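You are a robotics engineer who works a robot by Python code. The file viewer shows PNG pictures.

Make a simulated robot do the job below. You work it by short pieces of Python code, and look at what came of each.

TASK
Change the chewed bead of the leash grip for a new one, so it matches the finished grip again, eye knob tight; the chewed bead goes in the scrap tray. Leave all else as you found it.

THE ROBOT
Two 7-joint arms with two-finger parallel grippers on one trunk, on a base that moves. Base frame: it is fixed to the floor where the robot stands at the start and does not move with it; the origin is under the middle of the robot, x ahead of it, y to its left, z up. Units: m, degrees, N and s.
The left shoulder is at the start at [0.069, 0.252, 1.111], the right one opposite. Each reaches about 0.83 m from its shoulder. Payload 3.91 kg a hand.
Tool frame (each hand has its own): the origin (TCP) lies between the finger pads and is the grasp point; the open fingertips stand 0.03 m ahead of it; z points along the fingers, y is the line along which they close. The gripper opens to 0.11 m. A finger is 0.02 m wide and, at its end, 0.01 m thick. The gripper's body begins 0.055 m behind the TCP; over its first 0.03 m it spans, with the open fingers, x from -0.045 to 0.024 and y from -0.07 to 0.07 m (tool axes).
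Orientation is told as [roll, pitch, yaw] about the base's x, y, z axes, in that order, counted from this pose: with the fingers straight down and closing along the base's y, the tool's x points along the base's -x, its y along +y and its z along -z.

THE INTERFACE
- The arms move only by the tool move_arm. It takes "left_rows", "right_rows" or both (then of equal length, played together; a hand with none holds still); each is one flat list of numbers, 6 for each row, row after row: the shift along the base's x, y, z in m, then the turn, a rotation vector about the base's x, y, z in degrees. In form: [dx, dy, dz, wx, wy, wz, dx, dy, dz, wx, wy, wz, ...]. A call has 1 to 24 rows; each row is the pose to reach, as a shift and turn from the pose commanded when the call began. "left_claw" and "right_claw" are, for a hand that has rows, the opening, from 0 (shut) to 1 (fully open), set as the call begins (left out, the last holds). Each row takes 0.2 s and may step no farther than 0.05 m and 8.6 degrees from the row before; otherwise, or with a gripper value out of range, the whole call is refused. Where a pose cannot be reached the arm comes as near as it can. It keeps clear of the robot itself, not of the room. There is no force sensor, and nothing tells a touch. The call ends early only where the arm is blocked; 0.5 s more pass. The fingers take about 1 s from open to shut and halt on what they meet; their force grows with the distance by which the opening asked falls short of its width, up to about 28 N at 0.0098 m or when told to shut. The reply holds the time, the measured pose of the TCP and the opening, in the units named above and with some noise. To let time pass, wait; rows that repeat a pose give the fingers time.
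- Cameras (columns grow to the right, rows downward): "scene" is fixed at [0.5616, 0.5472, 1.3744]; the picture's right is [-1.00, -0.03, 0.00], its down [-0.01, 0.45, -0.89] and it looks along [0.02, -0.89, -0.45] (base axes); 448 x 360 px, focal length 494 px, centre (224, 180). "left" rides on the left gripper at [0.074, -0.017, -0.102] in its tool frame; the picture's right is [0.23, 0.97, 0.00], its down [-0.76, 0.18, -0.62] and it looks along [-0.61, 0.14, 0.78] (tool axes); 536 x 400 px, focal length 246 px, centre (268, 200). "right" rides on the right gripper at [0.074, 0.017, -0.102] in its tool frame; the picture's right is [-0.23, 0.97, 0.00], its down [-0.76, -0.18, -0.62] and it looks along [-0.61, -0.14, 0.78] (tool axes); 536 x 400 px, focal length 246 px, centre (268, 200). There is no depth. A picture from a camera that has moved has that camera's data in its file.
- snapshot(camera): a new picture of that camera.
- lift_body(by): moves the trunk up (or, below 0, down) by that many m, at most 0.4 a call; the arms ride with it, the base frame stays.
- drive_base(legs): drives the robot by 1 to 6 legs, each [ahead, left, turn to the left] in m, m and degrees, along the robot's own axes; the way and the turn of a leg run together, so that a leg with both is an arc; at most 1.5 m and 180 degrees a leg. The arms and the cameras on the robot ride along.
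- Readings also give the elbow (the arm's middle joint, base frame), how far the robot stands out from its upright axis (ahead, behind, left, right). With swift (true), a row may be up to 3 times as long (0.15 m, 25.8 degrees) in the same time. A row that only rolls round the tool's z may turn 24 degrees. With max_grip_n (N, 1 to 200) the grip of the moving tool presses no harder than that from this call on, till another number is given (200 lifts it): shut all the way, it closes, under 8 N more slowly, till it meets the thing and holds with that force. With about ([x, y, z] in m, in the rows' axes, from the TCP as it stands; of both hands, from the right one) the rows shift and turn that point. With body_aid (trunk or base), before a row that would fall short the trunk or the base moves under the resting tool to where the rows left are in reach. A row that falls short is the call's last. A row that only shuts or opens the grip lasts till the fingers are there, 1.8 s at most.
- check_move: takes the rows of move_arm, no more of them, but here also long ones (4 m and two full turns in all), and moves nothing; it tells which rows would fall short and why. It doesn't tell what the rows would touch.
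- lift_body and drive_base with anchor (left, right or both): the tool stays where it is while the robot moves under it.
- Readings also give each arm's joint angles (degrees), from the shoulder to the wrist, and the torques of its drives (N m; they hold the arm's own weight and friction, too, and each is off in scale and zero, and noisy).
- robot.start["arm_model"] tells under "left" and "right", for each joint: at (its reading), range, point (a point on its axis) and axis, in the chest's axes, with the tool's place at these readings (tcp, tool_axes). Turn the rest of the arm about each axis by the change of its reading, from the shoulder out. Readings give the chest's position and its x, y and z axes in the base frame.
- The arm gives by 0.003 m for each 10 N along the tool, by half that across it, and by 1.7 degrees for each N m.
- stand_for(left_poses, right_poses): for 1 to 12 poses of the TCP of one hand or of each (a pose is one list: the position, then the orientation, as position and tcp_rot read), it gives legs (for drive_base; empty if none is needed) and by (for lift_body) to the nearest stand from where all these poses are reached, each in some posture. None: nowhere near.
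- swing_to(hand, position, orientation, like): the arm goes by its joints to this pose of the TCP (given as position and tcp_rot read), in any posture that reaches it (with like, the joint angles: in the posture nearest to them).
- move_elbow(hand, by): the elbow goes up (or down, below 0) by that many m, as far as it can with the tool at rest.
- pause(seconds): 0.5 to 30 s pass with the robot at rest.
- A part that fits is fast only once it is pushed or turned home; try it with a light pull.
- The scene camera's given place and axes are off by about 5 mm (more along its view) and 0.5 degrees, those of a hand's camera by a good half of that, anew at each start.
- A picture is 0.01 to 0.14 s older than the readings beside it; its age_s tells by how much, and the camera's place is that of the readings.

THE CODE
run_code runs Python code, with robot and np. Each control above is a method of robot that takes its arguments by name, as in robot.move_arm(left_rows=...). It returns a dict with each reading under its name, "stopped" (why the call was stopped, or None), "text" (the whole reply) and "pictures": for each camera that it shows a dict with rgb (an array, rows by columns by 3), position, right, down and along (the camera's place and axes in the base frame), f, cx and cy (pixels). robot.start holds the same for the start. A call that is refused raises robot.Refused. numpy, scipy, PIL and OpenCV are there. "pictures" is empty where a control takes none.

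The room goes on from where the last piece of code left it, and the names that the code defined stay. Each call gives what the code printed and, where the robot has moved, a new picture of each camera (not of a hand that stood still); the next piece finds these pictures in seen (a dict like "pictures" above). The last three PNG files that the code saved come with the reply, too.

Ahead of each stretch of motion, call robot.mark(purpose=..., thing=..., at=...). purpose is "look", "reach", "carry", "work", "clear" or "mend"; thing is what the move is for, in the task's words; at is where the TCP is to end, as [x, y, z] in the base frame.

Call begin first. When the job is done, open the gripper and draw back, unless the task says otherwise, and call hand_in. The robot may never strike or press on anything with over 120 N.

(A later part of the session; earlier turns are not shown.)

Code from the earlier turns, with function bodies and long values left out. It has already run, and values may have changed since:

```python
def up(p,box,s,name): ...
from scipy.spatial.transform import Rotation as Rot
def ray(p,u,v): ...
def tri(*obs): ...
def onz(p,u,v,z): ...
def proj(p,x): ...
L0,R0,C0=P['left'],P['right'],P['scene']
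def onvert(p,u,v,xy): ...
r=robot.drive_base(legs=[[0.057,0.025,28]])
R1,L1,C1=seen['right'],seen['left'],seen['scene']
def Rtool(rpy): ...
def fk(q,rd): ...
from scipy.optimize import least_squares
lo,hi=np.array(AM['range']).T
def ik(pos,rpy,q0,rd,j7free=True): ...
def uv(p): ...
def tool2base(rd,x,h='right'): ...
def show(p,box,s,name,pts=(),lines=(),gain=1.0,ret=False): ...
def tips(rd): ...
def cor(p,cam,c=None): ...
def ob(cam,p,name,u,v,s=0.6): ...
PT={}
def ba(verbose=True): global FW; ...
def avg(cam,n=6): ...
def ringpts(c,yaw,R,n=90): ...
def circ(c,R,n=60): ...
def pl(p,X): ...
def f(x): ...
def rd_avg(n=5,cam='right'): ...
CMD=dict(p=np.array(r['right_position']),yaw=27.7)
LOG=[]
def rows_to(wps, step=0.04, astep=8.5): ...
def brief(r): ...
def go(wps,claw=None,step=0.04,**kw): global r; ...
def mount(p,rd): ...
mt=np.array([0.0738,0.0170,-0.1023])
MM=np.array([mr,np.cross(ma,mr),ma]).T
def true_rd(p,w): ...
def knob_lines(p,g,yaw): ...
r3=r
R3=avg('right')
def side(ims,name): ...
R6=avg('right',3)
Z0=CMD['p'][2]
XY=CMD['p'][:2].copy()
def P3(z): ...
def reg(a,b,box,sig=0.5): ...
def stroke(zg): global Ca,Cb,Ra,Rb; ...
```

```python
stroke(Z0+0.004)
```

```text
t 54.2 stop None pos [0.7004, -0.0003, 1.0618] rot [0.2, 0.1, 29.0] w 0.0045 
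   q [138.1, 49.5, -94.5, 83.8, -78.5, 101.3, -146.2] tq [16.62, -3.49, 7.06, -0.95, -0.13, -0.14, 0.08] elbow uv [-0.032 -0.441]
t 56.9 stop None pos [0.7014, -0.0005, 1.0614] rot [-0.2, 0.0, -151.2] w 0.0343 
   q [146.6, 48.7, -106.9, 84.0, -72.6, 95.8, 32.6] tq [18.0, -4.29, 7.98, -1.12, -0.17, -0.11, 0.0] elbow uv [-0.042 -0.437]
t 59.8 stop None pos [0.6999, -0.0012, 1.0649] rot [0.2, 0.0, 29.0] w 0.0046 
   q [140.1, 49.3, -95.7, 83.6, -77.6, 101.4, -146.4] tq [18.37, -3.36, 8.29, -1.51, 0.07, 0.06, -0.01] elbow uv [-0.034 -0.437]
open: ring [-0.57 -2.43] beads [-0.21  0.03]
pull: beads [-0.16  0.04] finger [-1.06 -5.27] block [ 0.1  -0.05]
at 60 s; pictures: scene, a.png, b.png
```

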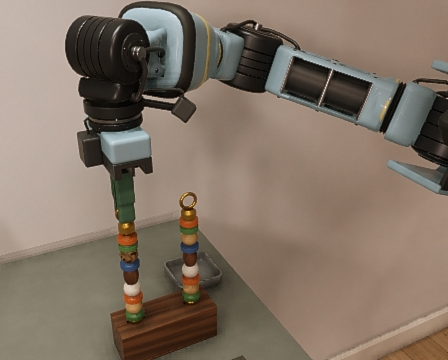

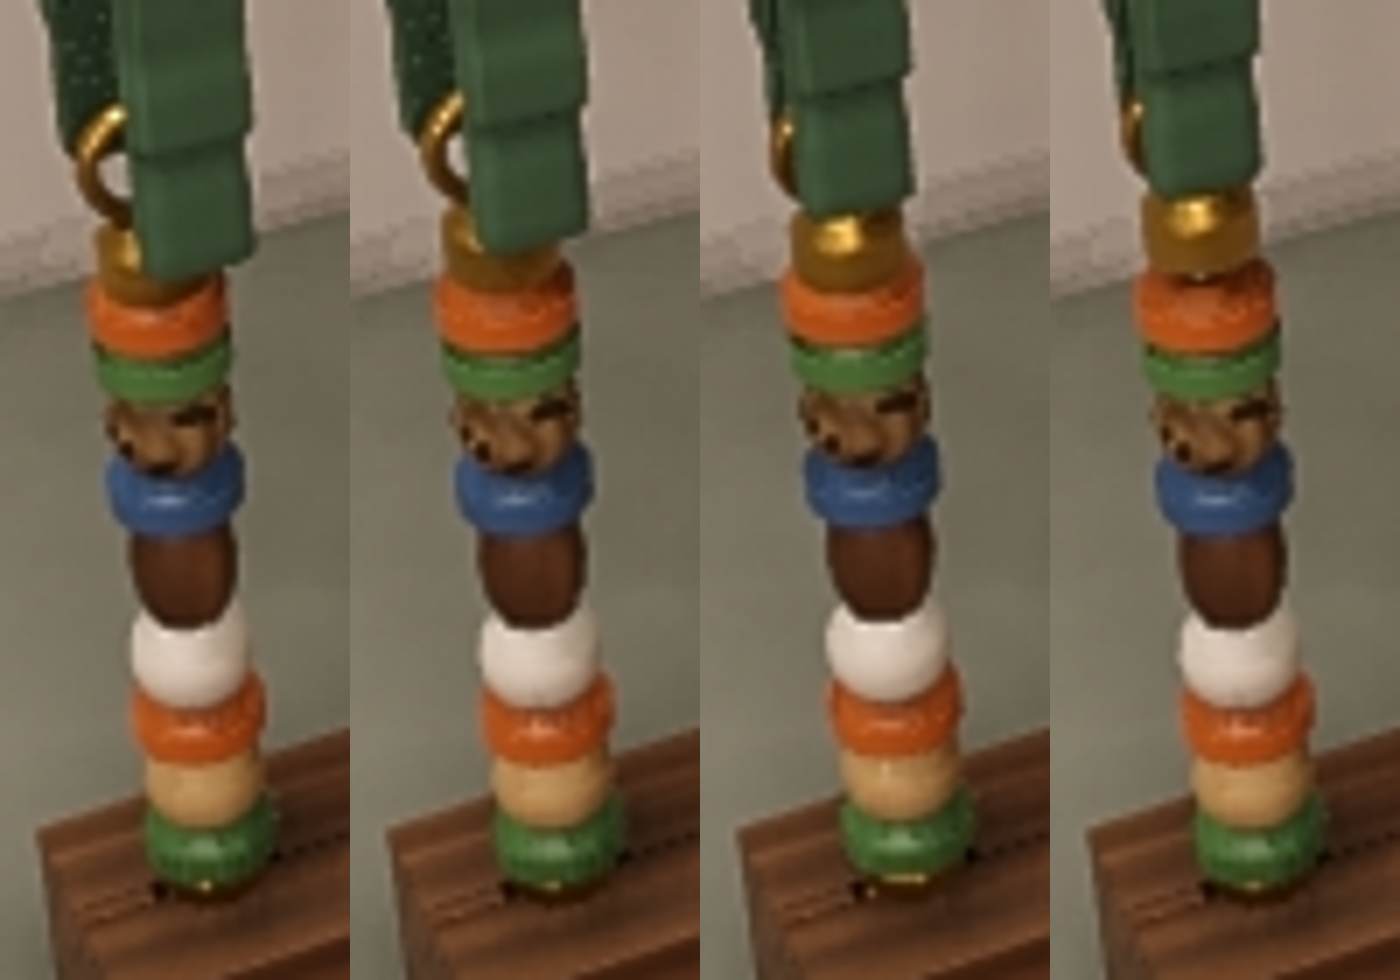

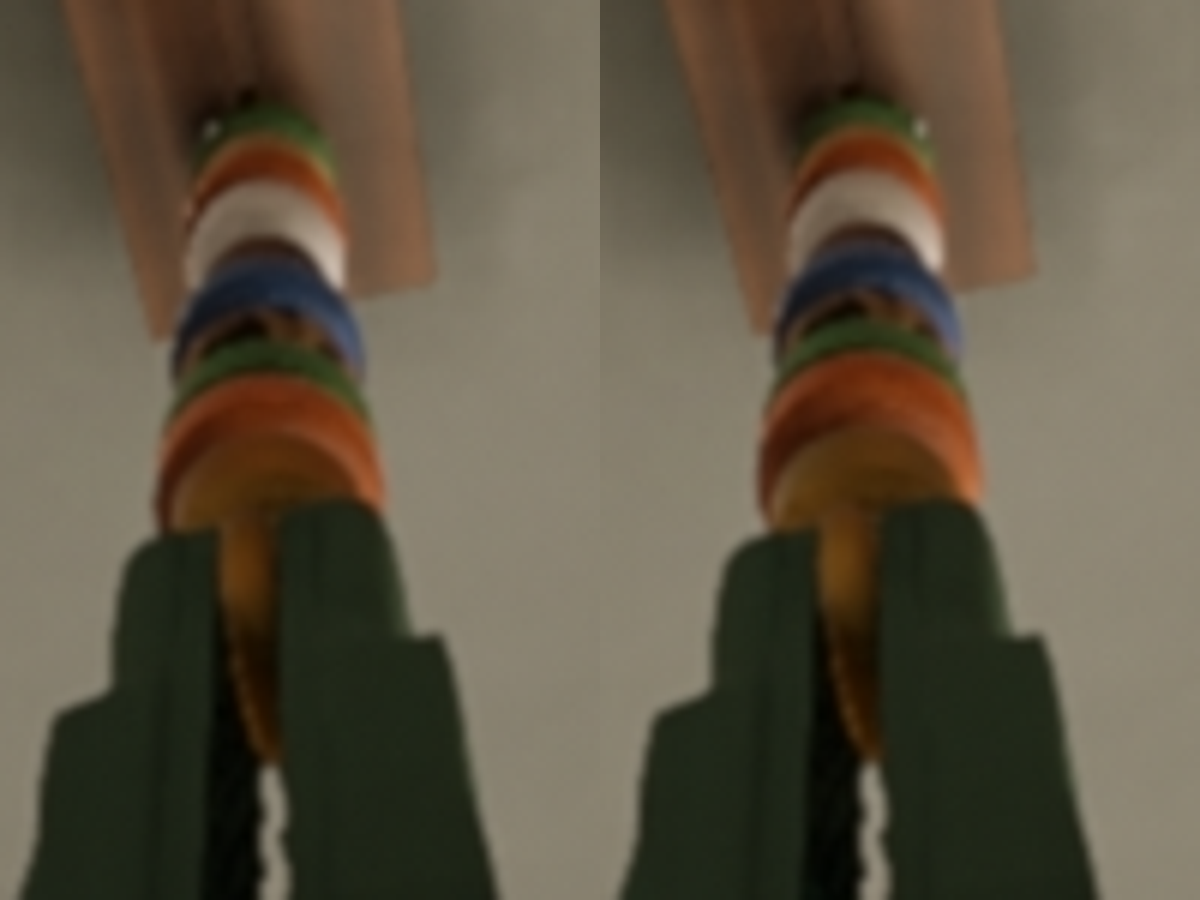

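```python
Rfree,Cfree,Ropen4,Copen4=Rb,Cb,Ra,Ca
print(r['right_elbow'],r['chest position'],r['trunk travel left (down, up)'])
def XYuv(u,v): return np.array([0.361,0.151])+u*np.array([0.883,0.469])+v*np.array([-0.469,0.883])
FIN=np.array([0.6205,-0.0405]);print('fin',uv(FIN),'rod',uv(XY),{n:uv(PT[n]) for n in('wood','pink','green','yel','m1','m2','m3')})
def segd(a,b,p):
    t=np.clip((p-a)@(b-a)/((b-a)@(b-a)),0,1);return np.linalg.norm(a+t*(b-a)-p)
def clear(q,rd):
    _,_,pts=fk(q,rd);e,w=pts[3],pts[5]
    return round(min(segd(e,w,np.r_[FIN,z]) for z in np.linspace(.9,1.05,16)),3)
def ik_el(pos,yaw,ez,q0,rd):
    Rt=Rtool([0,0,yaw])
    def f(q):
        p,Rm,pts=fk(q,rd)
        return np.r_[(p-pos)*1000,Rot.from_matrix(Rm@Rt.T).as_rotvec()*300,(pts[3][2]-ez)*30]
    s=least_squares(f,np.clip(q0,lo+.01,hi-.01),bounds=(lo,hi));return s.x
def track(q,wps,rd):
    out=[]
    for pos,yaw in wps:
        q,e,el=ik(np.array(pos),[0,0,yaw],q,rd);out.append(q)
    return out
q=np.array(r['right_joint angles'])
for n,(u,v) in dict(wood=(.155,-.15),s1=(.112,-.06),s2=(.112,-.112),s3=(.155,-.07),s4=(.07,-.10)).items():
    pos=np.r_[XYuv(u,v),0.836]
    qs=track(q,[(CMD['p']+(np.r_[pos[:2],1.1]-CMD['p'])*t,29) for t in np.linspace(0,1,6)]+[(np.r_[pos[:2],z],29) for z in np.linspace(1.1,.836,8)],r)
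    e=fk(qs[-1],r)[2][3];print(n,'min-norm',qs[-1],'elbow',uv(e),e[2].round(3),'clear',clear(qs[-1],r))
    for ez in(1.0,1.15,1.22,1.3):
        qq=ik_el(pos,29,ez,qs[-1],r);e=fk(qq,r)[2][3];print('    ',ez,qq.round(),uv(e),e[2].round(3),clear(qq,r))
```

```text
[0.5357, -0.2508, 1.1844] [0.0965, 0.0619, 1.1148] [-0.371, 0.144]
fin [ 0.139 -0.291] rod [ 0.229 -0.292] {'wood': array([ 0.155, -0.15 ]), 'pink': array([ 0.244, -0.16 ]), 'green': array([ 0.199, -0.079]), 'yel': array([ 0.262, -0.083]), 'm1': array([ 0.094, -0.206]), 'm2': array([ 0.093, -0.038]), 'm3': array([ 0.322, -0.036])}
wood min-norm [ 119.2   42.5 -103.5  108.1  -94.5   77.1 -115.1] elbow [ 0.006 -0.411] 1.097 clear 0.057
     1.0 [  94.   42.  -72.  108. -107.   97. -119.] [-0.013 -0.407] 1.0 0.064
     1.15 [ 132.   39. -120.  108.  -87.   66. -115.] [ 0.014 -0.395] 1.15 0.064
     1.22 [ 146.   28. -141.  108.  -74.   49. -118.] [ 0.021 -0.349] 1.22 0.089
     1.3 [ 150.   24. -147.  108.  -69.   44. -121.] [ 0.022 -0.327] 1.241 0.099
s1 min-norm [ 119.3   30.6 -104.   112.4  -95.5   77.1  -98.8] elbow [ 0.042 -0.352] 1.097 clear 0.085
     1.0 [  98.   31.  -79.  112. -107.   97. -103.] [ 0.022 -0.354] 1.0 0.094
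     1.15 [ 130.   27. -117.  112.  -89.   66.  -98.] [ 0.047 -0.335] 1.15 0.104
     1.22 [ 144.   18. -134.  112.  -78.   50. -101.] [ 0.044 -0.29 ] 1.22 0.148
     1.3 [ 153.    7. -147.  112.  -63.   35. -108.] [ 0.031 -0.23 ] 1.27 0.188
s2 min-norm [ 119.2   39.5 -104.1  116.   -96.5   77.3 -104. ] elbow [ 0.016 -0.397] 1.097 clear 0.084
     1.0 [  95.   39.  -76.  116. -107.   96. -108.] [-0.005 -0.397] 1.0 0.093
     1.15 [ 131.   36. -119.  116.  -91.   66. -103.] [ 0.023 -0.38 ] 1.15 0.093
     1.22 [ 145.   26. -137.  116.  -81.   50. -105.] [ 0.027 -0.336] 1.22 0.12
     1.3 [ 152.   18. -147.  116.  -72.   39. -109.] [ 0.025 -0.295] 1.259 0.141
s3 min-norm [ 119.3   30.  -103.5  103.7  -93.4   76.9 -107.1] elbow [ 0.044 -0.349] 1.097 clear 0.072
     1.0 [  98.   30.  -76.  104. -108.   97. -111.] [ 0.025 -0.349] 1.0 0.079
     1.15 [ 130.   26. -118.  104.  -85.   66. -107.] [ 0.048 -0.332] 1.15 0.093
     1.22 [ 144.   17. -137.  104.  -71.   49. -111.] [ 0.045 -0.284] 1.22 0.14
     1.3 [ 151.    9. -147.  104.  -58.   39. -118.] [ 0.038 -0.241] 1.255 0.168
s4 min-norm [ 119.1   39.3 -104.9  123.9  -98.7   77.7  -95.6] elbow [ 0.017 -0.396] 1.096 clear 0.103
     1.0 [  96.   40.  -79.  124. -107.   97. -100.] [-0.006 -0.398] 1.0 0.114
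     1.15 [ 131.   35. -119.  124.  -94.   67.  -94.] [ 0.024 -0.379] 1.15 0.111
     1.22 [ 145.   26. -135.  124.  -87.   51.  -94.] [ 0.027 -0.336] 1.22 0.137
     1.3 [ 154.   16. -147.  124.  -78.   36.  -97.] [ 0.022 -0.282] 1.27 0.165
at 60 s; pictures: none, as the robot has not moved
```

```python
def shifted(rd,du,dv):
    x=dict(rd);x['chest position']=np.array(rd['chest position'])+np.r_[XYuv(du,dv)-XYuv(0,0),0];return x
q0=np.array(r['right_joint angles'])
for dv in(0.10,0.15,0.20):
    rd=shifted(r,0,dv);p0=np.r_[XY,1.1]+rd['chest position']-np.array(r['chest position'])
    print('dv',dv)
    for n,(u,v,z) in dict(wood=(.155,-.15,.836),s1=(.115,-.06,.836),s3=(.155,-.07,.836),rod=(.229,-.292,1.06),rodhi=(.229,-.292,1.10),rodlo=(.229,-.292,1.0),tray=(.085,-.41,.85)).items():
        pos=np.r_[XYuv(u,v),z]
        qs=track(q0,[(p0+(np.r_[pos[:2],1.1]-p0)*t,29) for t in np.linspace(0,1,6)]+[(np.r_[pos[:2],zz],29) for zz in np.linspace(1.1,z,6)],rd)
        e=fk(qs[-1],rd)[2][3];print('  ',n,qs[-1],'elbow',uv(e),e[2].round(3),'clear',clear(qs[-1],rd))
print('other table',uv(onz(cor(L1,'left'),470,232,0)),uv(onz(cor(L0,'left'),485,155,0)))
```

```text
dv 0.1
   wood [ 120.1   56.3 -104.7  108.4  -94.2   76.5 -128.6] elbow [-0.051 -0.368] 1.1 clear 0.085
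   s1 [ 119.3   47.3 -104.3  117.3  -96.8   77.3 -110.4] elbow [-0.012 -0.332] 1.097 clear 0.122
   s3 [ 119.2   45.5 -103.6  108.6  -94.6   77.  -117.5] elbow [-0.005 -0.324] 1.097 clear 0.107
   rod [ 140.7   56.   -97.6   76.   -80.9  102.7 -161. ] elbow [-0.062 -0.366] 1.178 clear 0.176
   rodhi [ 144.2   53.7  -96.8   71.9  -80.   107.1 -162.3] elbow [-0.057 -0.358] 1.195 clear 0.202
   rodlo [ 135.5   58.4  -99.4   80.1  -82.5   95.7 -159.7] elbow [-0.066 -0.375] 1.156 clear 0.132
   tray [ 143.1   87.2 -125.9   98.6  -90.7   77.8 -170. ] elbow [-0.215 -0.438] 1.105 clear 0.131
dv 0.15
   wood [ 120.8   62.1 -105.6  106.5  -93.5   76.1 -136.4] elbow [-0.078 -0.338] 1.101 clear 0.1
   s1 [ 119.7   55.1 -104.8  117.9  -96.8   77.  -117.6] elbow [-0.045 -0.314] 1.098 clear 0.145
   s3 [ 119.7   52.4 -104.2  108.9  -94.4   76.7 -124.2] elbow [-0.033 -0.303] 1.099 clear 0.128
   rod [ 141.1   57.6  -98.7   69.4  -82.6  103.2 -169.5] elbow [-0.069 -0.322] 1.176 clear 0.173
   rodhi [ 144.6   55.1  -98.    65.   -82.3  107.7 -171.1] elbow [-0.063 -0.313] 1.193 clear 0.2
   rodlo [ 135.8   60.2 -100.2   73.7  -83.4   96.1 -168.1] elbow [-0.075 -0.331] 1.154 clear 0.13
   tray [ 145.    87.2 -128.1   89.5  -88.6   77.5 -179.5] elbow [-0.216 -0.388] 1.106 clear 0.131
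dv 0.2
   wood [ 121.7   66.9 -106.5  103.2  -92.5   75.8 -144.7] elbow [-0.102 -0.302] 1.103 clear 0.113
   s1 [ 120.5   62.3 -105.8  117.1  -96.4   76.6 -125.7] elbow [-0.079 -0.288] 1.1 clear 0.169
   s3 [ 120.3   58.7 -105.   107.8  -93.9   76.3 -131.7] elbow [-0.062 -0.276] 1.1 clear 0.15
   rod [ 141.3   57.8  -99.7   60.4  -84.3  103.4 -178.9] elbow [-0.07  -0.273] 1.176 clear 0.173
   rodhi [ 144.8   54.9  -99.3   55.4  -84.6  107.8 -181. ] elbow [-0.063 -0.262] 1.193 clear 0.2
   rodlo [ 135.7   60.8 -100.9   65.3  -84.2   96.4 -177.1] elbow [-0.077 -0.283] 1.152 clear 0.128
   tray [ 138.8   85.8 -122.8   78.5  -85.9   77.1 -189.4] elbow [-0.207 -0.337] 1.106 clear 0.131
other table [0.927 2.003] [0.951 1.107]
at 60 s; pictures: none, as the robot has not moved
```

```python
robot.mark(purpose="carry",thing="eye knob",at=[*XYuv(.115,-.06),0.85])
go([(P3(Z0+0.02),29,0.015),(P3(Z0+0.032),12,0.02)])
R11=avg('right',5);C11=avg('scene',8);t11=true_rd(R11,.0045);print(t11)
show(C11,(105,190,155,270),13,'a.png',gain=1.2)
show(R11,(235,85,305,185),10,'b.png',gain=1.6)
```

```text
t 60.9 stop None pos [0.7015, -0.0001, 1.0882] rot [0.1, 0.1, 11.9] w 0.0046 
   q [142.6, 48.0, -96.3, 81.4, -76.0, 103.2, -130.0] tq [18.32, -3.21, 8.12, -1.16, -0.07, 0.08, 0.03] elbow uv [-0.033 -0.435]
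{'right_position': array([7.00826235e-01, 8.53482311e-04, 1.08908142e+00]), 'right_tcp_rot': array([ 0.14991412,  0.13565966, 11.86832732]), 'right_gripper_width': 0.0045}
at 61 s; pictures: scene, right, a.png, b.png
```

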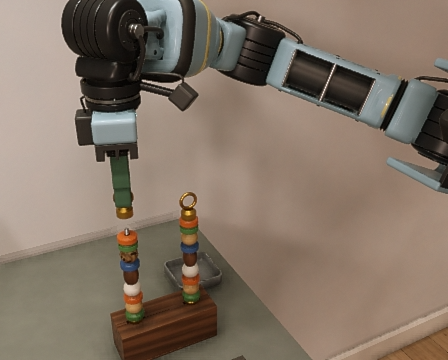

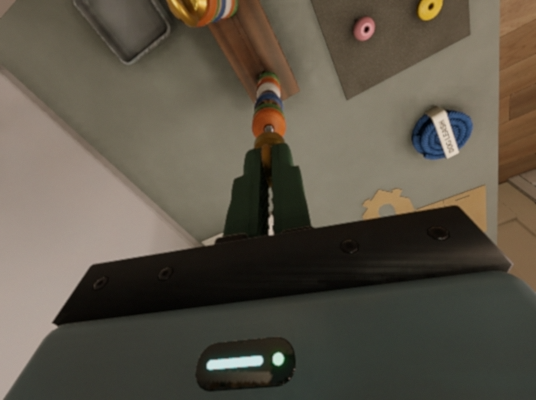

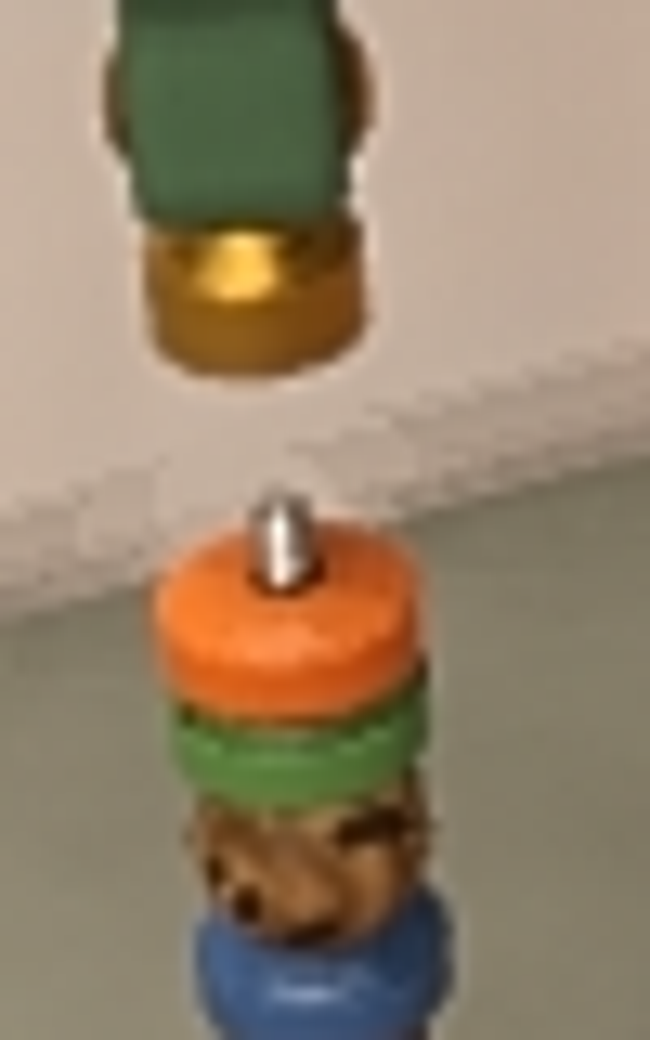

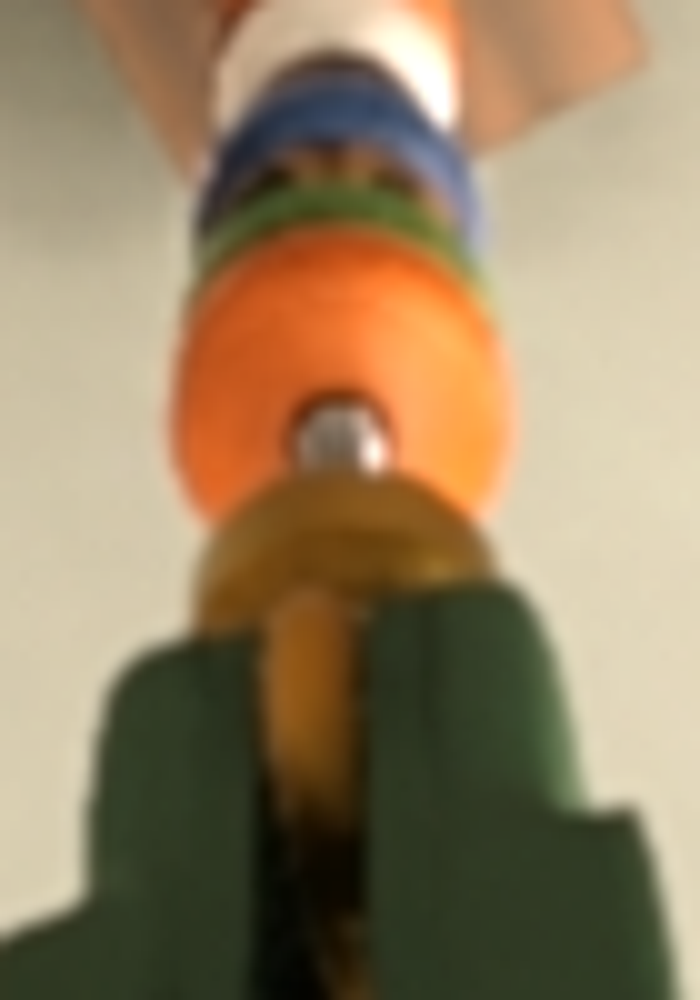

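```python
def fuse(p,rd,cmd=None):
    t=true_rd(p,0);P_=[t['right_position'],np.array(rd['right_position'])]
    if cmd is not None: P_.append(np.array(cmd))
    pos=np.mean(P_,0);Rt=Rot.from_matrix([Rtool(t['right_tcp_rot']),Rtool(rd['right_tcp_rot'])]).mean().as_matrix()
    q=dict(p);q['position']=pos+Rt@mt;q['right'],q['down'],q['along']=(Rt@MM).T
    q['rd']=dict(right_position=pos,right_tcp_rot=Rot.from_matrix(Rt@np.diag([-1.,1,-1])).as_euler('xyz',degrees=True),right_gripper_width=rd['right_gripper_width'])
    return q
R11=fuse(R11,r,CMD['p']);r11=r;cmd11=CMD['p'].copy()
print('mean xy of readings on the rod',np.mean([x['right_position'] for x in LOG[2:]],0),XY)
r=robot.drive_base(legs=[[0.0,0.17,0]]);print(r['text'])
R12=avg('right',5);C12=avg('scene',8);print(true_rd(R12,0))
```

```text
mean xy of readings on the rod [ 7.00096296e-01 -7.40740741e-06  1.06059259e+00] [7.001e-01 1.000e-04]
t: 62.9
left_position: [0.2115, 0.5488, 1.1825]
left_tcp_rot: [-0.2, 0.0, 27.8]
left_gripper_width: 0.1103
left_joint angles: [144.5, 44.3, -70.9, 111.2, -56.8, 115.2, -102.2]
left_joint torques: [17.56, -0.07, 2.8, -6.17, 0.05, -0.16, 0.2]
left_elbow: [0.0195, 0.7385, 1.2239]
right_position: [0.6205, 0.1533, 1.0887]
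right_tcp_rot: [0.0, 0.1, 12.0]
right_gripper_width: 0.0046
right_joint angles: [142.6, 48.0, -96.3, 81.4, -76.0, 103.3, -130.1]
right_joint torques: [18.54, -2.88, 7.5, -0.99, -0.15, 0.0, -0.04]
right_elbow: [0.4559, -0.0955, 1.2019]
trunk travel left (down, up): [-0.371, 0.143]
robot x, y, heading: [-0.0295, 0.187, 28.1]
stands out: [0.61, 0.301, 0.538, 0.548]
chest position: [0.0159, 0.2149, 1.1157]
chest axes: [[0.7719, 0.4066, -0.4888], [-0.4666, 0.8845, -0.0011], [0.4319, 0.2289, 0.8724]]
{'right_position': array([0.61959433, 0.15448805, 1.08980375]), 'right_tcp_rot': array([ 0.04185443,  0.06515478, 12.09381541]), 'right_gripper_width': 0}
at 63 s; pictures: scene, right, left
```

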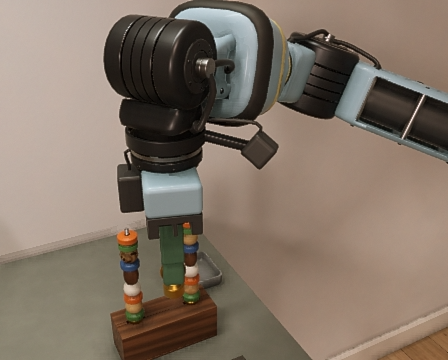

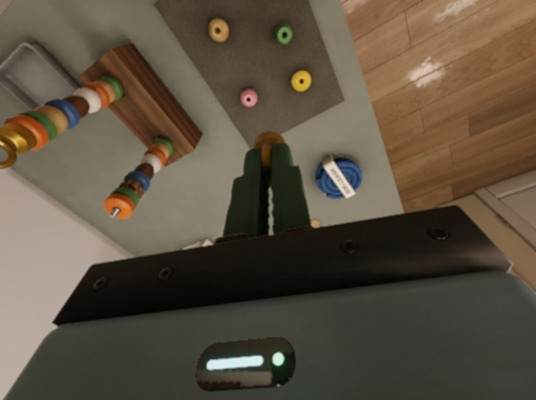

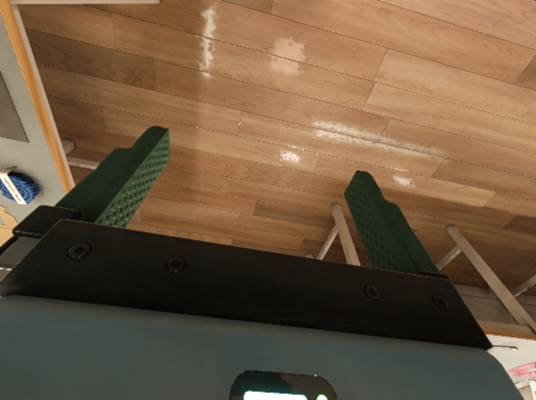

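```python
R12=fuse(R12,r);r12=r
CMD['p']=R12['rd']['right_position'].copy();CMD['p'][2]=cmd11[2];CMD['yaw']=12.05;print(CMD)
def hole(p,guess,rad=2.6):
    a=np.asarray(p['rgb'],float).sum(2);c=np.array(guess,float)
    for it in range(6):
        x0,y0=int(c[0])-5,int(c[1])-5;yy,xx=np.mgrid[y0:y0+11,x0:x0+11]
        m=np.hypot(xx+.5-c[0],yy+.5-c[1])<=rad+.6;A=a[y0:y0+11,x0:x0+11]
        w=np.clip((A[m].min()+np.percentile(A[m],80))/2+10-A,0,None)*m
        c=np.array([(w*(xx+.5)).sum(),(w*(yy+.5)).sum()])/w.sum()
    return c
R6f=fuse(R6,LOG[4],[*XY,Z0])
print(LOG[4]['t'])
for P_,ns in[(R12,('wood','green','yel','pink')),(R6f,('yel','pink')),(R11,('pink',)),(fuse(R3,r3,[.6995,.0005,1.0575]),('wood','green','yel','pink'))]:
    for n in ns:
        g0=proj(cor(P_,'right'),PT[n]);h=hole(P_,g0);print(n,g0.round(1),h.round(1));ob('right',P_,n,*h,0.5)
show(R12,(90,120,210,235),9,'a.png',gain=1.3)
show(R12,(190,0,360,150),6,'b.png',gain=1.3)
show(C12,(150,215,200,310),11,'c.png',[proj(cor(C12,'scene'),x) for x in tips(R12['rd'])[::2]],gain=1.3)
```

```text
{'p': array([0.62004716, 0.15389403, 1.0895    ]), 'yaw': 12.05}
10.7
wood [217.9  30.9] [218.   30.7]
green [284.6  35.3] [284.6  35. ]
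yel [301.5  81.6] [301.6  81.4]
pink [248.7  99.8] [248.6  99.7]
yel [434.7  68.4] [434.8  67.7]
pink [375.4  69.1] [375.2  68.3]
pink [366.9  29.7] [366.6  29.5]
wood [188.8 152.4] [189.3 152.1]
green [129.5 136.1] [130.  135.9]
yel [111.1  87.3] [111.3  87. ]
pink [168.5  90.2] [168.9  89.9]
at 63 s; pictures: a.png, b.png, c.png
```

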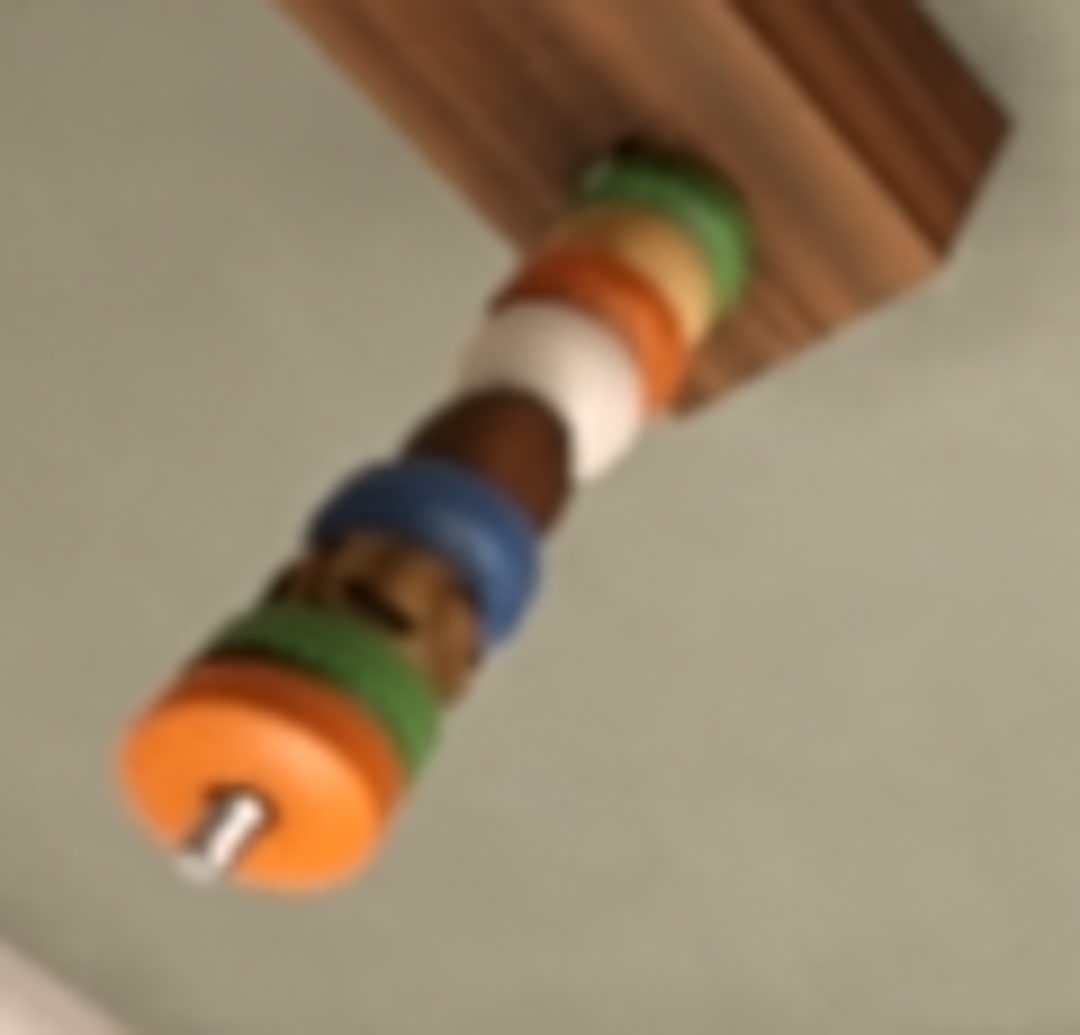

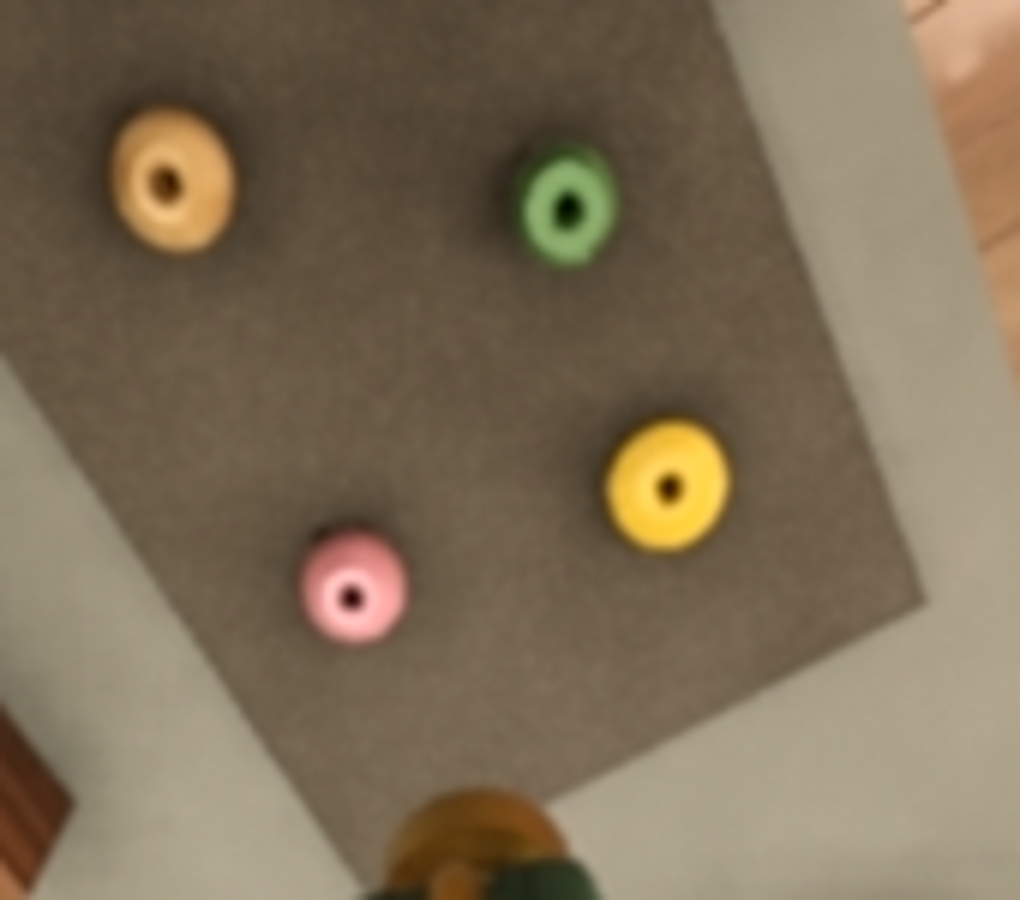

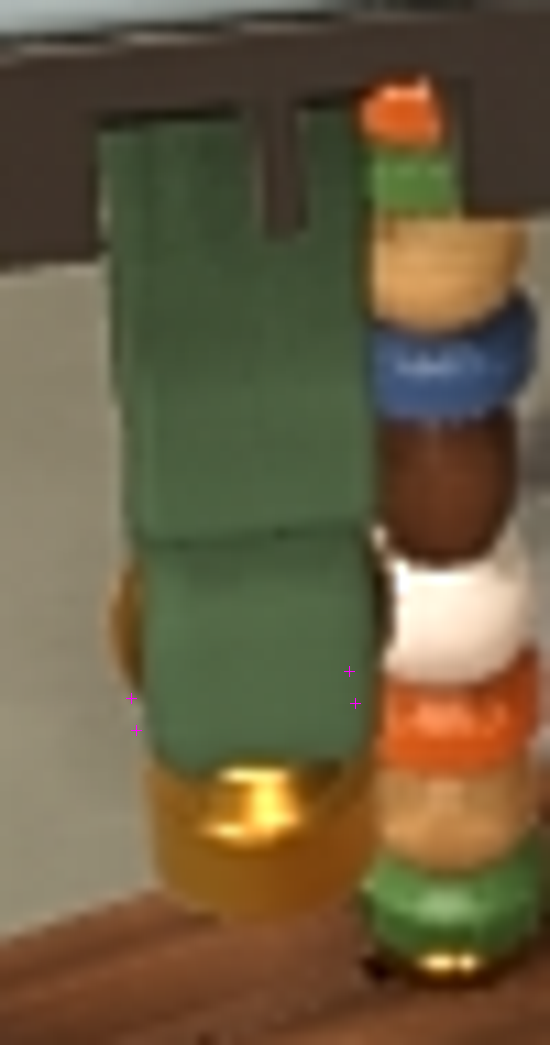

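```python
ob('scene',C11,'tip',126.5,228.7,.5);ob('right',R12,'tip',112.1,216.5,.6)
ob('scene',C11,'otop',126.9,234.0,.4);ob('right',R12,'otop',116.3,210.2,.5);ob('right',R11,'otop',269.3,129.7,.4)
ob('right',R12,'m3',345,100.3);ob('right',R12,'b3',90+942/9,120+262/9,.8)
ba()
Cc=cor(C11,'scene');Rc=cor(R12,'right')
ROD=np.array([0.7001,0.0001]);ROD=PT['otop'][:2]*0.5+ROD*0.5;print('rod',ROD)
zo=PT['otop'][2]
def disc(p,xy,zc,R=.01375,h=.005):
    return [pl(p,circ([*xy,zc+h],R)),pl(p,circ([*xy,zc-h],R))]
def sph(p,c,R):
    c=np.array(c);d=c-p['position'];D=np.linalg.norm(d);d/=D;a=np.cross(d,[0,0,1]);a/=np.linalg.norm(a);b=np.cross(d,a);t=np.linspace(0,2*np.pi,60)
    return pl(p,c+R*(np.cos(t)[:,None]*a+np.sin(t)[:,None]*b))
def stack(p): return disc(p,ROD,zo-.005,h=.003)+disc(p,ROD,zo-.015,h=.003)+[sph(p,[*ROD,zo-.031],.0125)]
kb=0.0475
show(C11,(105,190,155,270),13,'a.png',lines=stack(Cc)+[pl(Cc,circ(R11['rd']['right_position']-[0,0,kb],.011))],gain=1.2)
show(R12,(90,160,170,235),12,'b.png',lines=stack(Rc),gain=1.3)
show(C12,(150,260,200,310),14,'c.png',lines=[pl(cor(C12,'scene'),circ(R12['rd']['right_position']-[0,0,kb],.011))],gain=1.3)
```

```text
scene [ 1.  -3.  -3.4] [-0.64  0.32  0.01]
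right [-0.9  2.1  0.5] [ 0.36 -0.08  0.08]
left [1.6 0.  1.4] [ 0.02  0.35 -0.23]
fw 0.009159610247671337
{'b1': [0.5816, -0.0296, 0.8587], 'b2': [0.5822, -0.0301, 0.7981], 'b3': [0.7113, 0.041, 0.8572], 'b4': [0.6082, -0.0816, 0.8554], 'green': [0.5742, 0.1742, 0.8259], 'm1': [0.5411, 0.0126, 0.8004], 'm2': [0.4611, 0.1608, 0.7996], 'm3': [0.6619, 0.27, 0.7994], 'otop': [0.7018, 0.0002, 1.0078], 'pink': [0.6517, 0.1237, 0.8204], 'ringC': [0.6994, 0.0014, 1.0348], 'ringF': [0.621, -0.0409, 1.0368], 'tip': [0.6995, 0.0031, 1.0187], 'wood': [0.5683, 0.0911, 0.8206], 'yel': [0.6311, 0.2005, 0.8106]}
[('right', 'b1', array([-1.1,  0.4])), ('right', 'b4', array([ 0.1, -1.1])), ('right', 'ringC', array([-0.2, -1.3])), ('right', (-1, -1), array([ 1.3, -0.2])), ('scene', (1, 1), array([ 0.4, -1.2]))]
rod [7.00961154e-01 1.43448563e-04]
at 63 s; pictures: a.png, b.png, c.png
```

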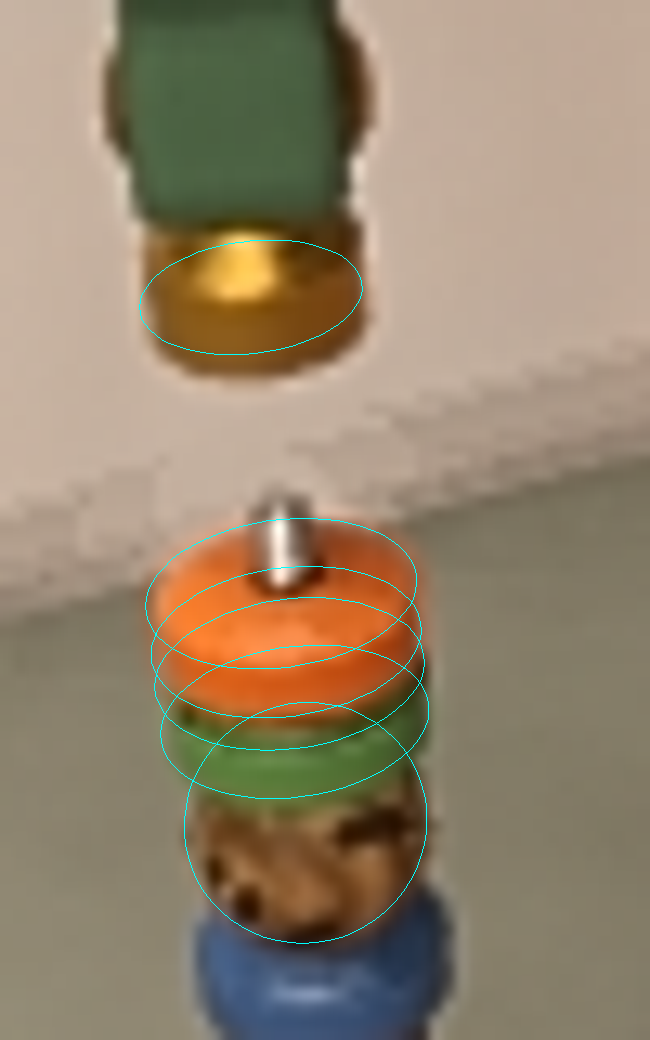

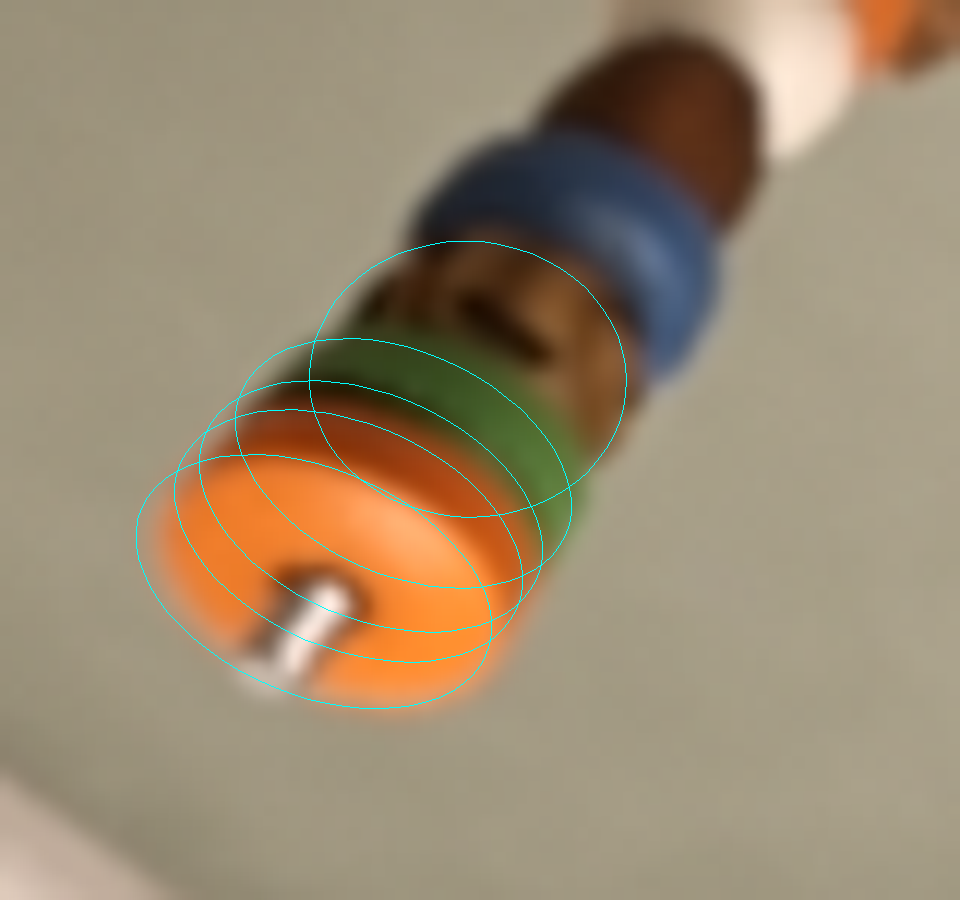

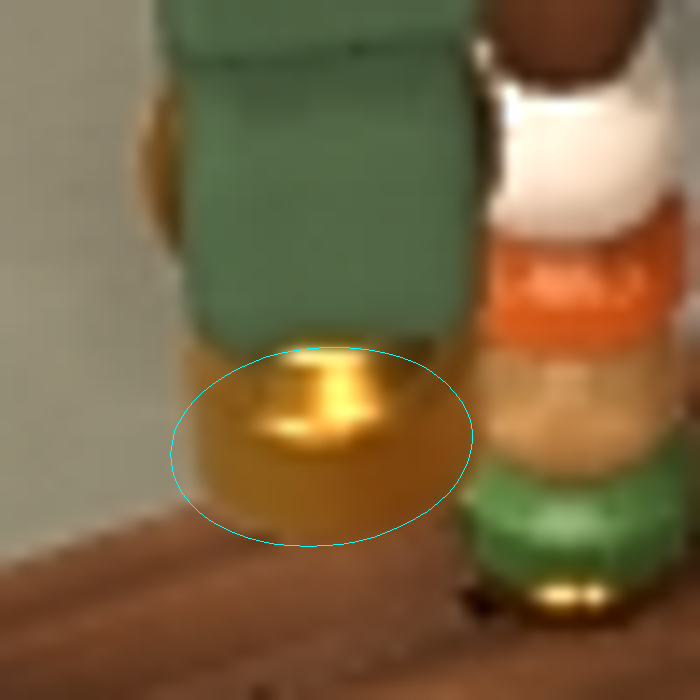

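```python
KS=XYuv(.125,-.06);DS=XYuv(.125,-.104);print(KS,DS)
wps=[([*KS,0.88],12,0.04),([*KS,0.857],12,0.012),([*KS,0.8487],12,0.0045)]
rows,_,_=rows_to(wps);print(robot.check_move(right_rows=[float(v) for x in rows for v in x])['text'])
robot.mark(purpose="carry",thing="eye knob",at=[*KS,0.849])
go(wps)
R13=fuse(avg('right',5),r,CMD['p']);C13=avg('scene',3)
print(r['right_elbow'],'clear',clear(r['right_joint angles'],r))
show(R13,(200,60,340,200),7,'a.png',[proj(cor(R13,'right'),PT[n]) for n in PT],gain=1.5)
```

```text
[0.499515 0.156645] [0.520151 0.117793]
every row is in reach
t 65.3 stop None pos [0.4997, 0.1539, 0.8502] rot [0.1, 0.0, 12.0] w 0.0046 
   q [124.2, 57.9, -106.8, 116.6, -93.6, 77.4, -105.5] tq [11.7, -1.43, 6.24, -0.38, -0.18, -0.36, 0.0] elbow uv [-0.057 -0.304]
[0.453, -0.144, 1.1115] clear 0.153
at 65 s; pictures: scene, right, a.png
```

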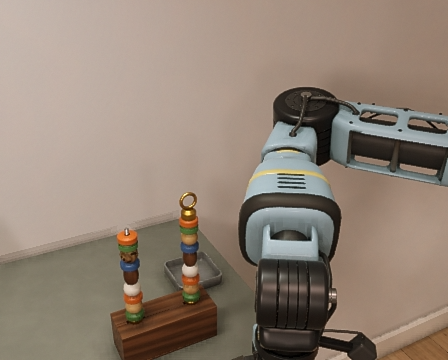

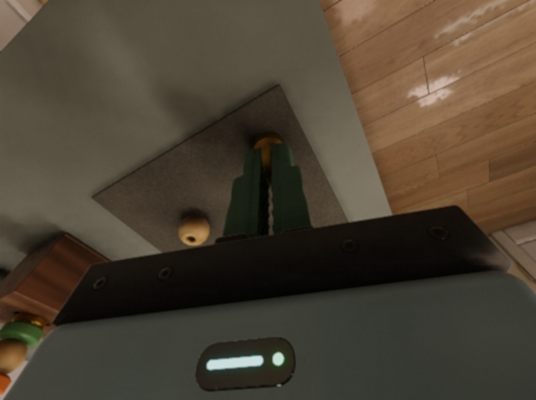

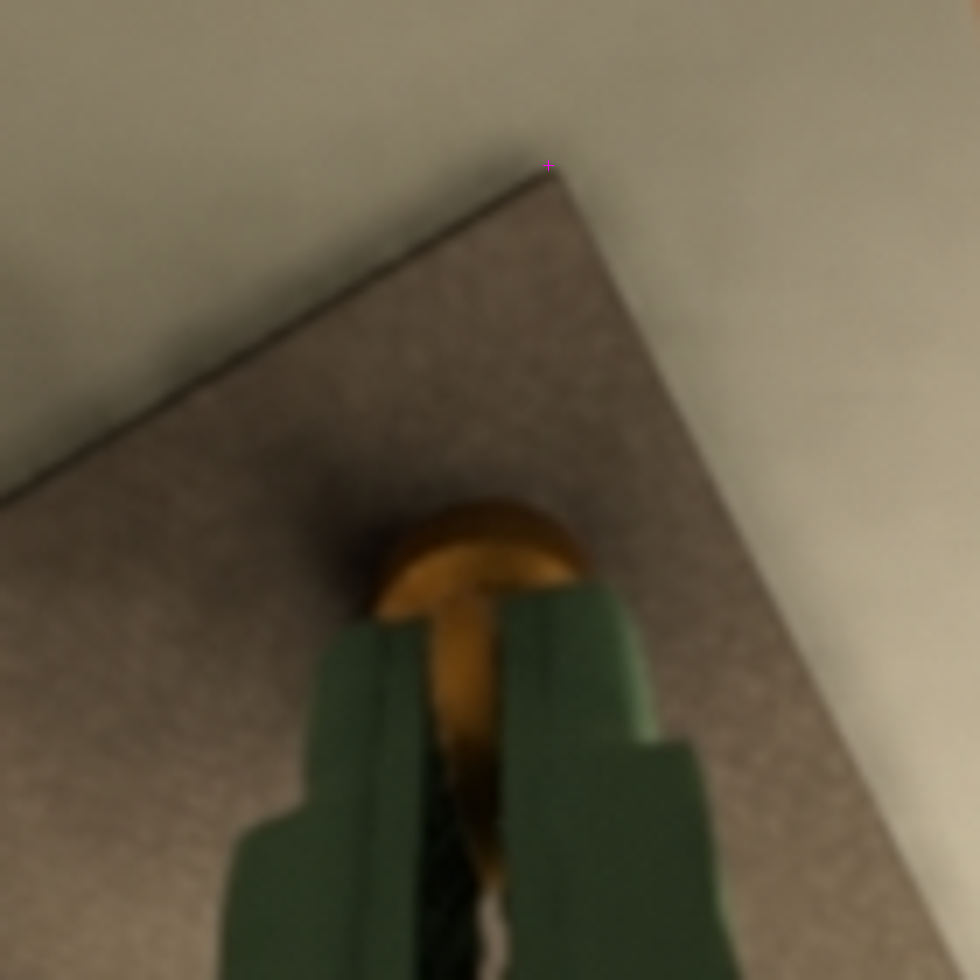

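```python
print(true_rd(seen['right'],0));KSz=CMD['p'][2]
robot.mark(purpose="clear",thing="eye knob",at=[*KS,0.90])
go([(None,None)],claw=0.37)
R14=fuse(avg('right',5),r,CMD['p']);print(R14['rd'])
print('mat shift on release',reg(R13,R14,(255,70,300,105)),'knob shift',reg(R13,R14,(260,128,280,142)))
side([show(c,(235,110,305,200),8,'',gain=1.6,ret=True) for c in(R13,R14)],'a.png')
```

```text
{'right_position': array([0.4995146 , 0.1549541 , 0.85154251]), 'right_tcp_rot': array([ 0.02732969, -0.11676473, 11.96050728]), 'right_gripper_width': 0}
t 66.6 stop None pos [0.4999, 0.1557, 0.848] rot [0.1, 0.0, 12.0] w 0.0407 
   q [123.9, 57.9, -106.9, 116.6, -94.0, 77.1, -105.4] tq [14.4, -1.01, 7.96, 0.22, -0.05, -0.04, 0.05] elbow uv [-0.057 -0.3  ]
{'right_position': array([0.4995349 , 0.15562226, 0.84852429]), 'right_tcp_rot': array([ 1.11186088e-01, -3.46892053e-03,  1.20340916e+01]), 'right_gripper_width': 0.0407}
mat shift on release [0.68 1.27] knob shift [0.9  1.19]
at 67 s; pictures: scene, right, a.png
```

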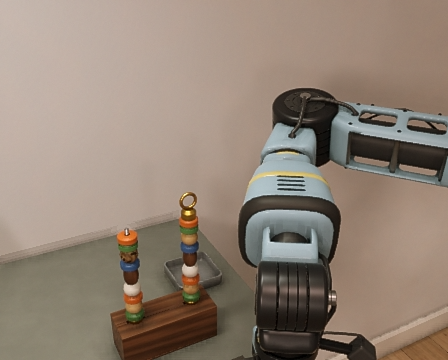

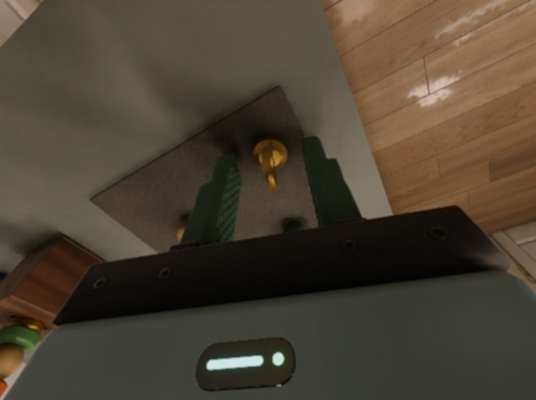

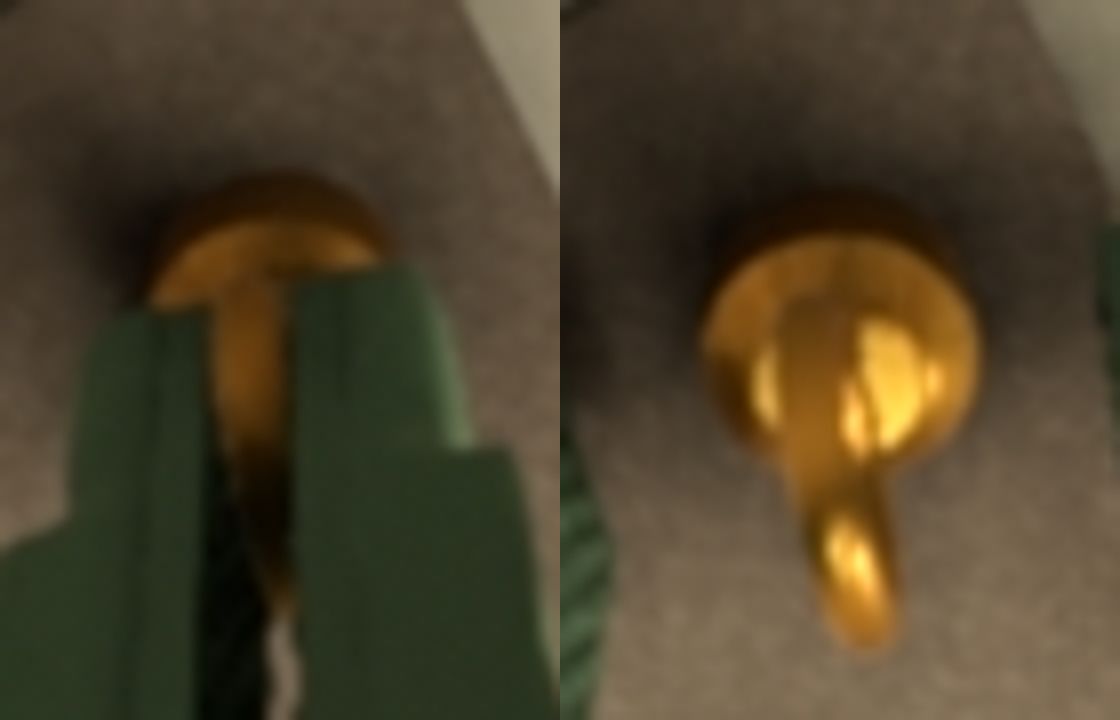

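```python
ROD=np.array([0.7004,0.0002]);YB=-61
robot.mark(purpose="reach",thing="orange and green beads above the chewed bead",at=[*ROD,1.02])
wps=[([*KS,0.885],12,0.04),([*XYuv(.16,-.10),0.99],-13,0.045),([*XYuv(.215,-.19),1.07],-38,0.045),([*XYuv(.229,-.255),1.072],-54,0.04),([*ROD,1.06],YB,0.02)]
rows,_,_=rows_to(wps);print(len(rows),robot.check_move(right_rows=[float(v) for x in rows for v in x])['text'])
go(wps)
R15=fuse(avg('right',5),r,CMD['p']);C15=avg('scene',6);print(R15['rd'])
Rc=cor(R15,'right');Cc=cor(C15,'scene')
show(R15,(225,90,325,200),9,'a.png',[proj(Rc,[*ROD,z]) for z in(zo,1.018)],lines=stack(Rc)[:4],gain=1.3)
show(C15,(95,190,160,275),12,'b.png',[proj(Cc,x) for x in tips(R15['rd'])[::2]],gain=1.2)
```

```text
11 every row is in reach
t 69.3 stop None pos [0.7007, -0.0011, 1.0571] rot [0.0, 0.3, -60.9] w 0.0407 
   q [141.6, 58.3, -99.3, 66.1, -83.1, 103.4, -83.7] tq [17.26, -5.13, 6.92, 0.2, -0.08, -0.11, 0.12] elbow uv [-0.071 -0.301]
{'right_position': array([ 7.00423222e-01, -6.61703628e-04,  1.05869212e+00]), 'right_tcp_rot': array([-2.97558437e-02,  2.43895481e-01, -6.08650921e+01]), 'right_gripper_width': 0.0407}
at 69 s; pictures: scene, right, a.png, b.png
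```

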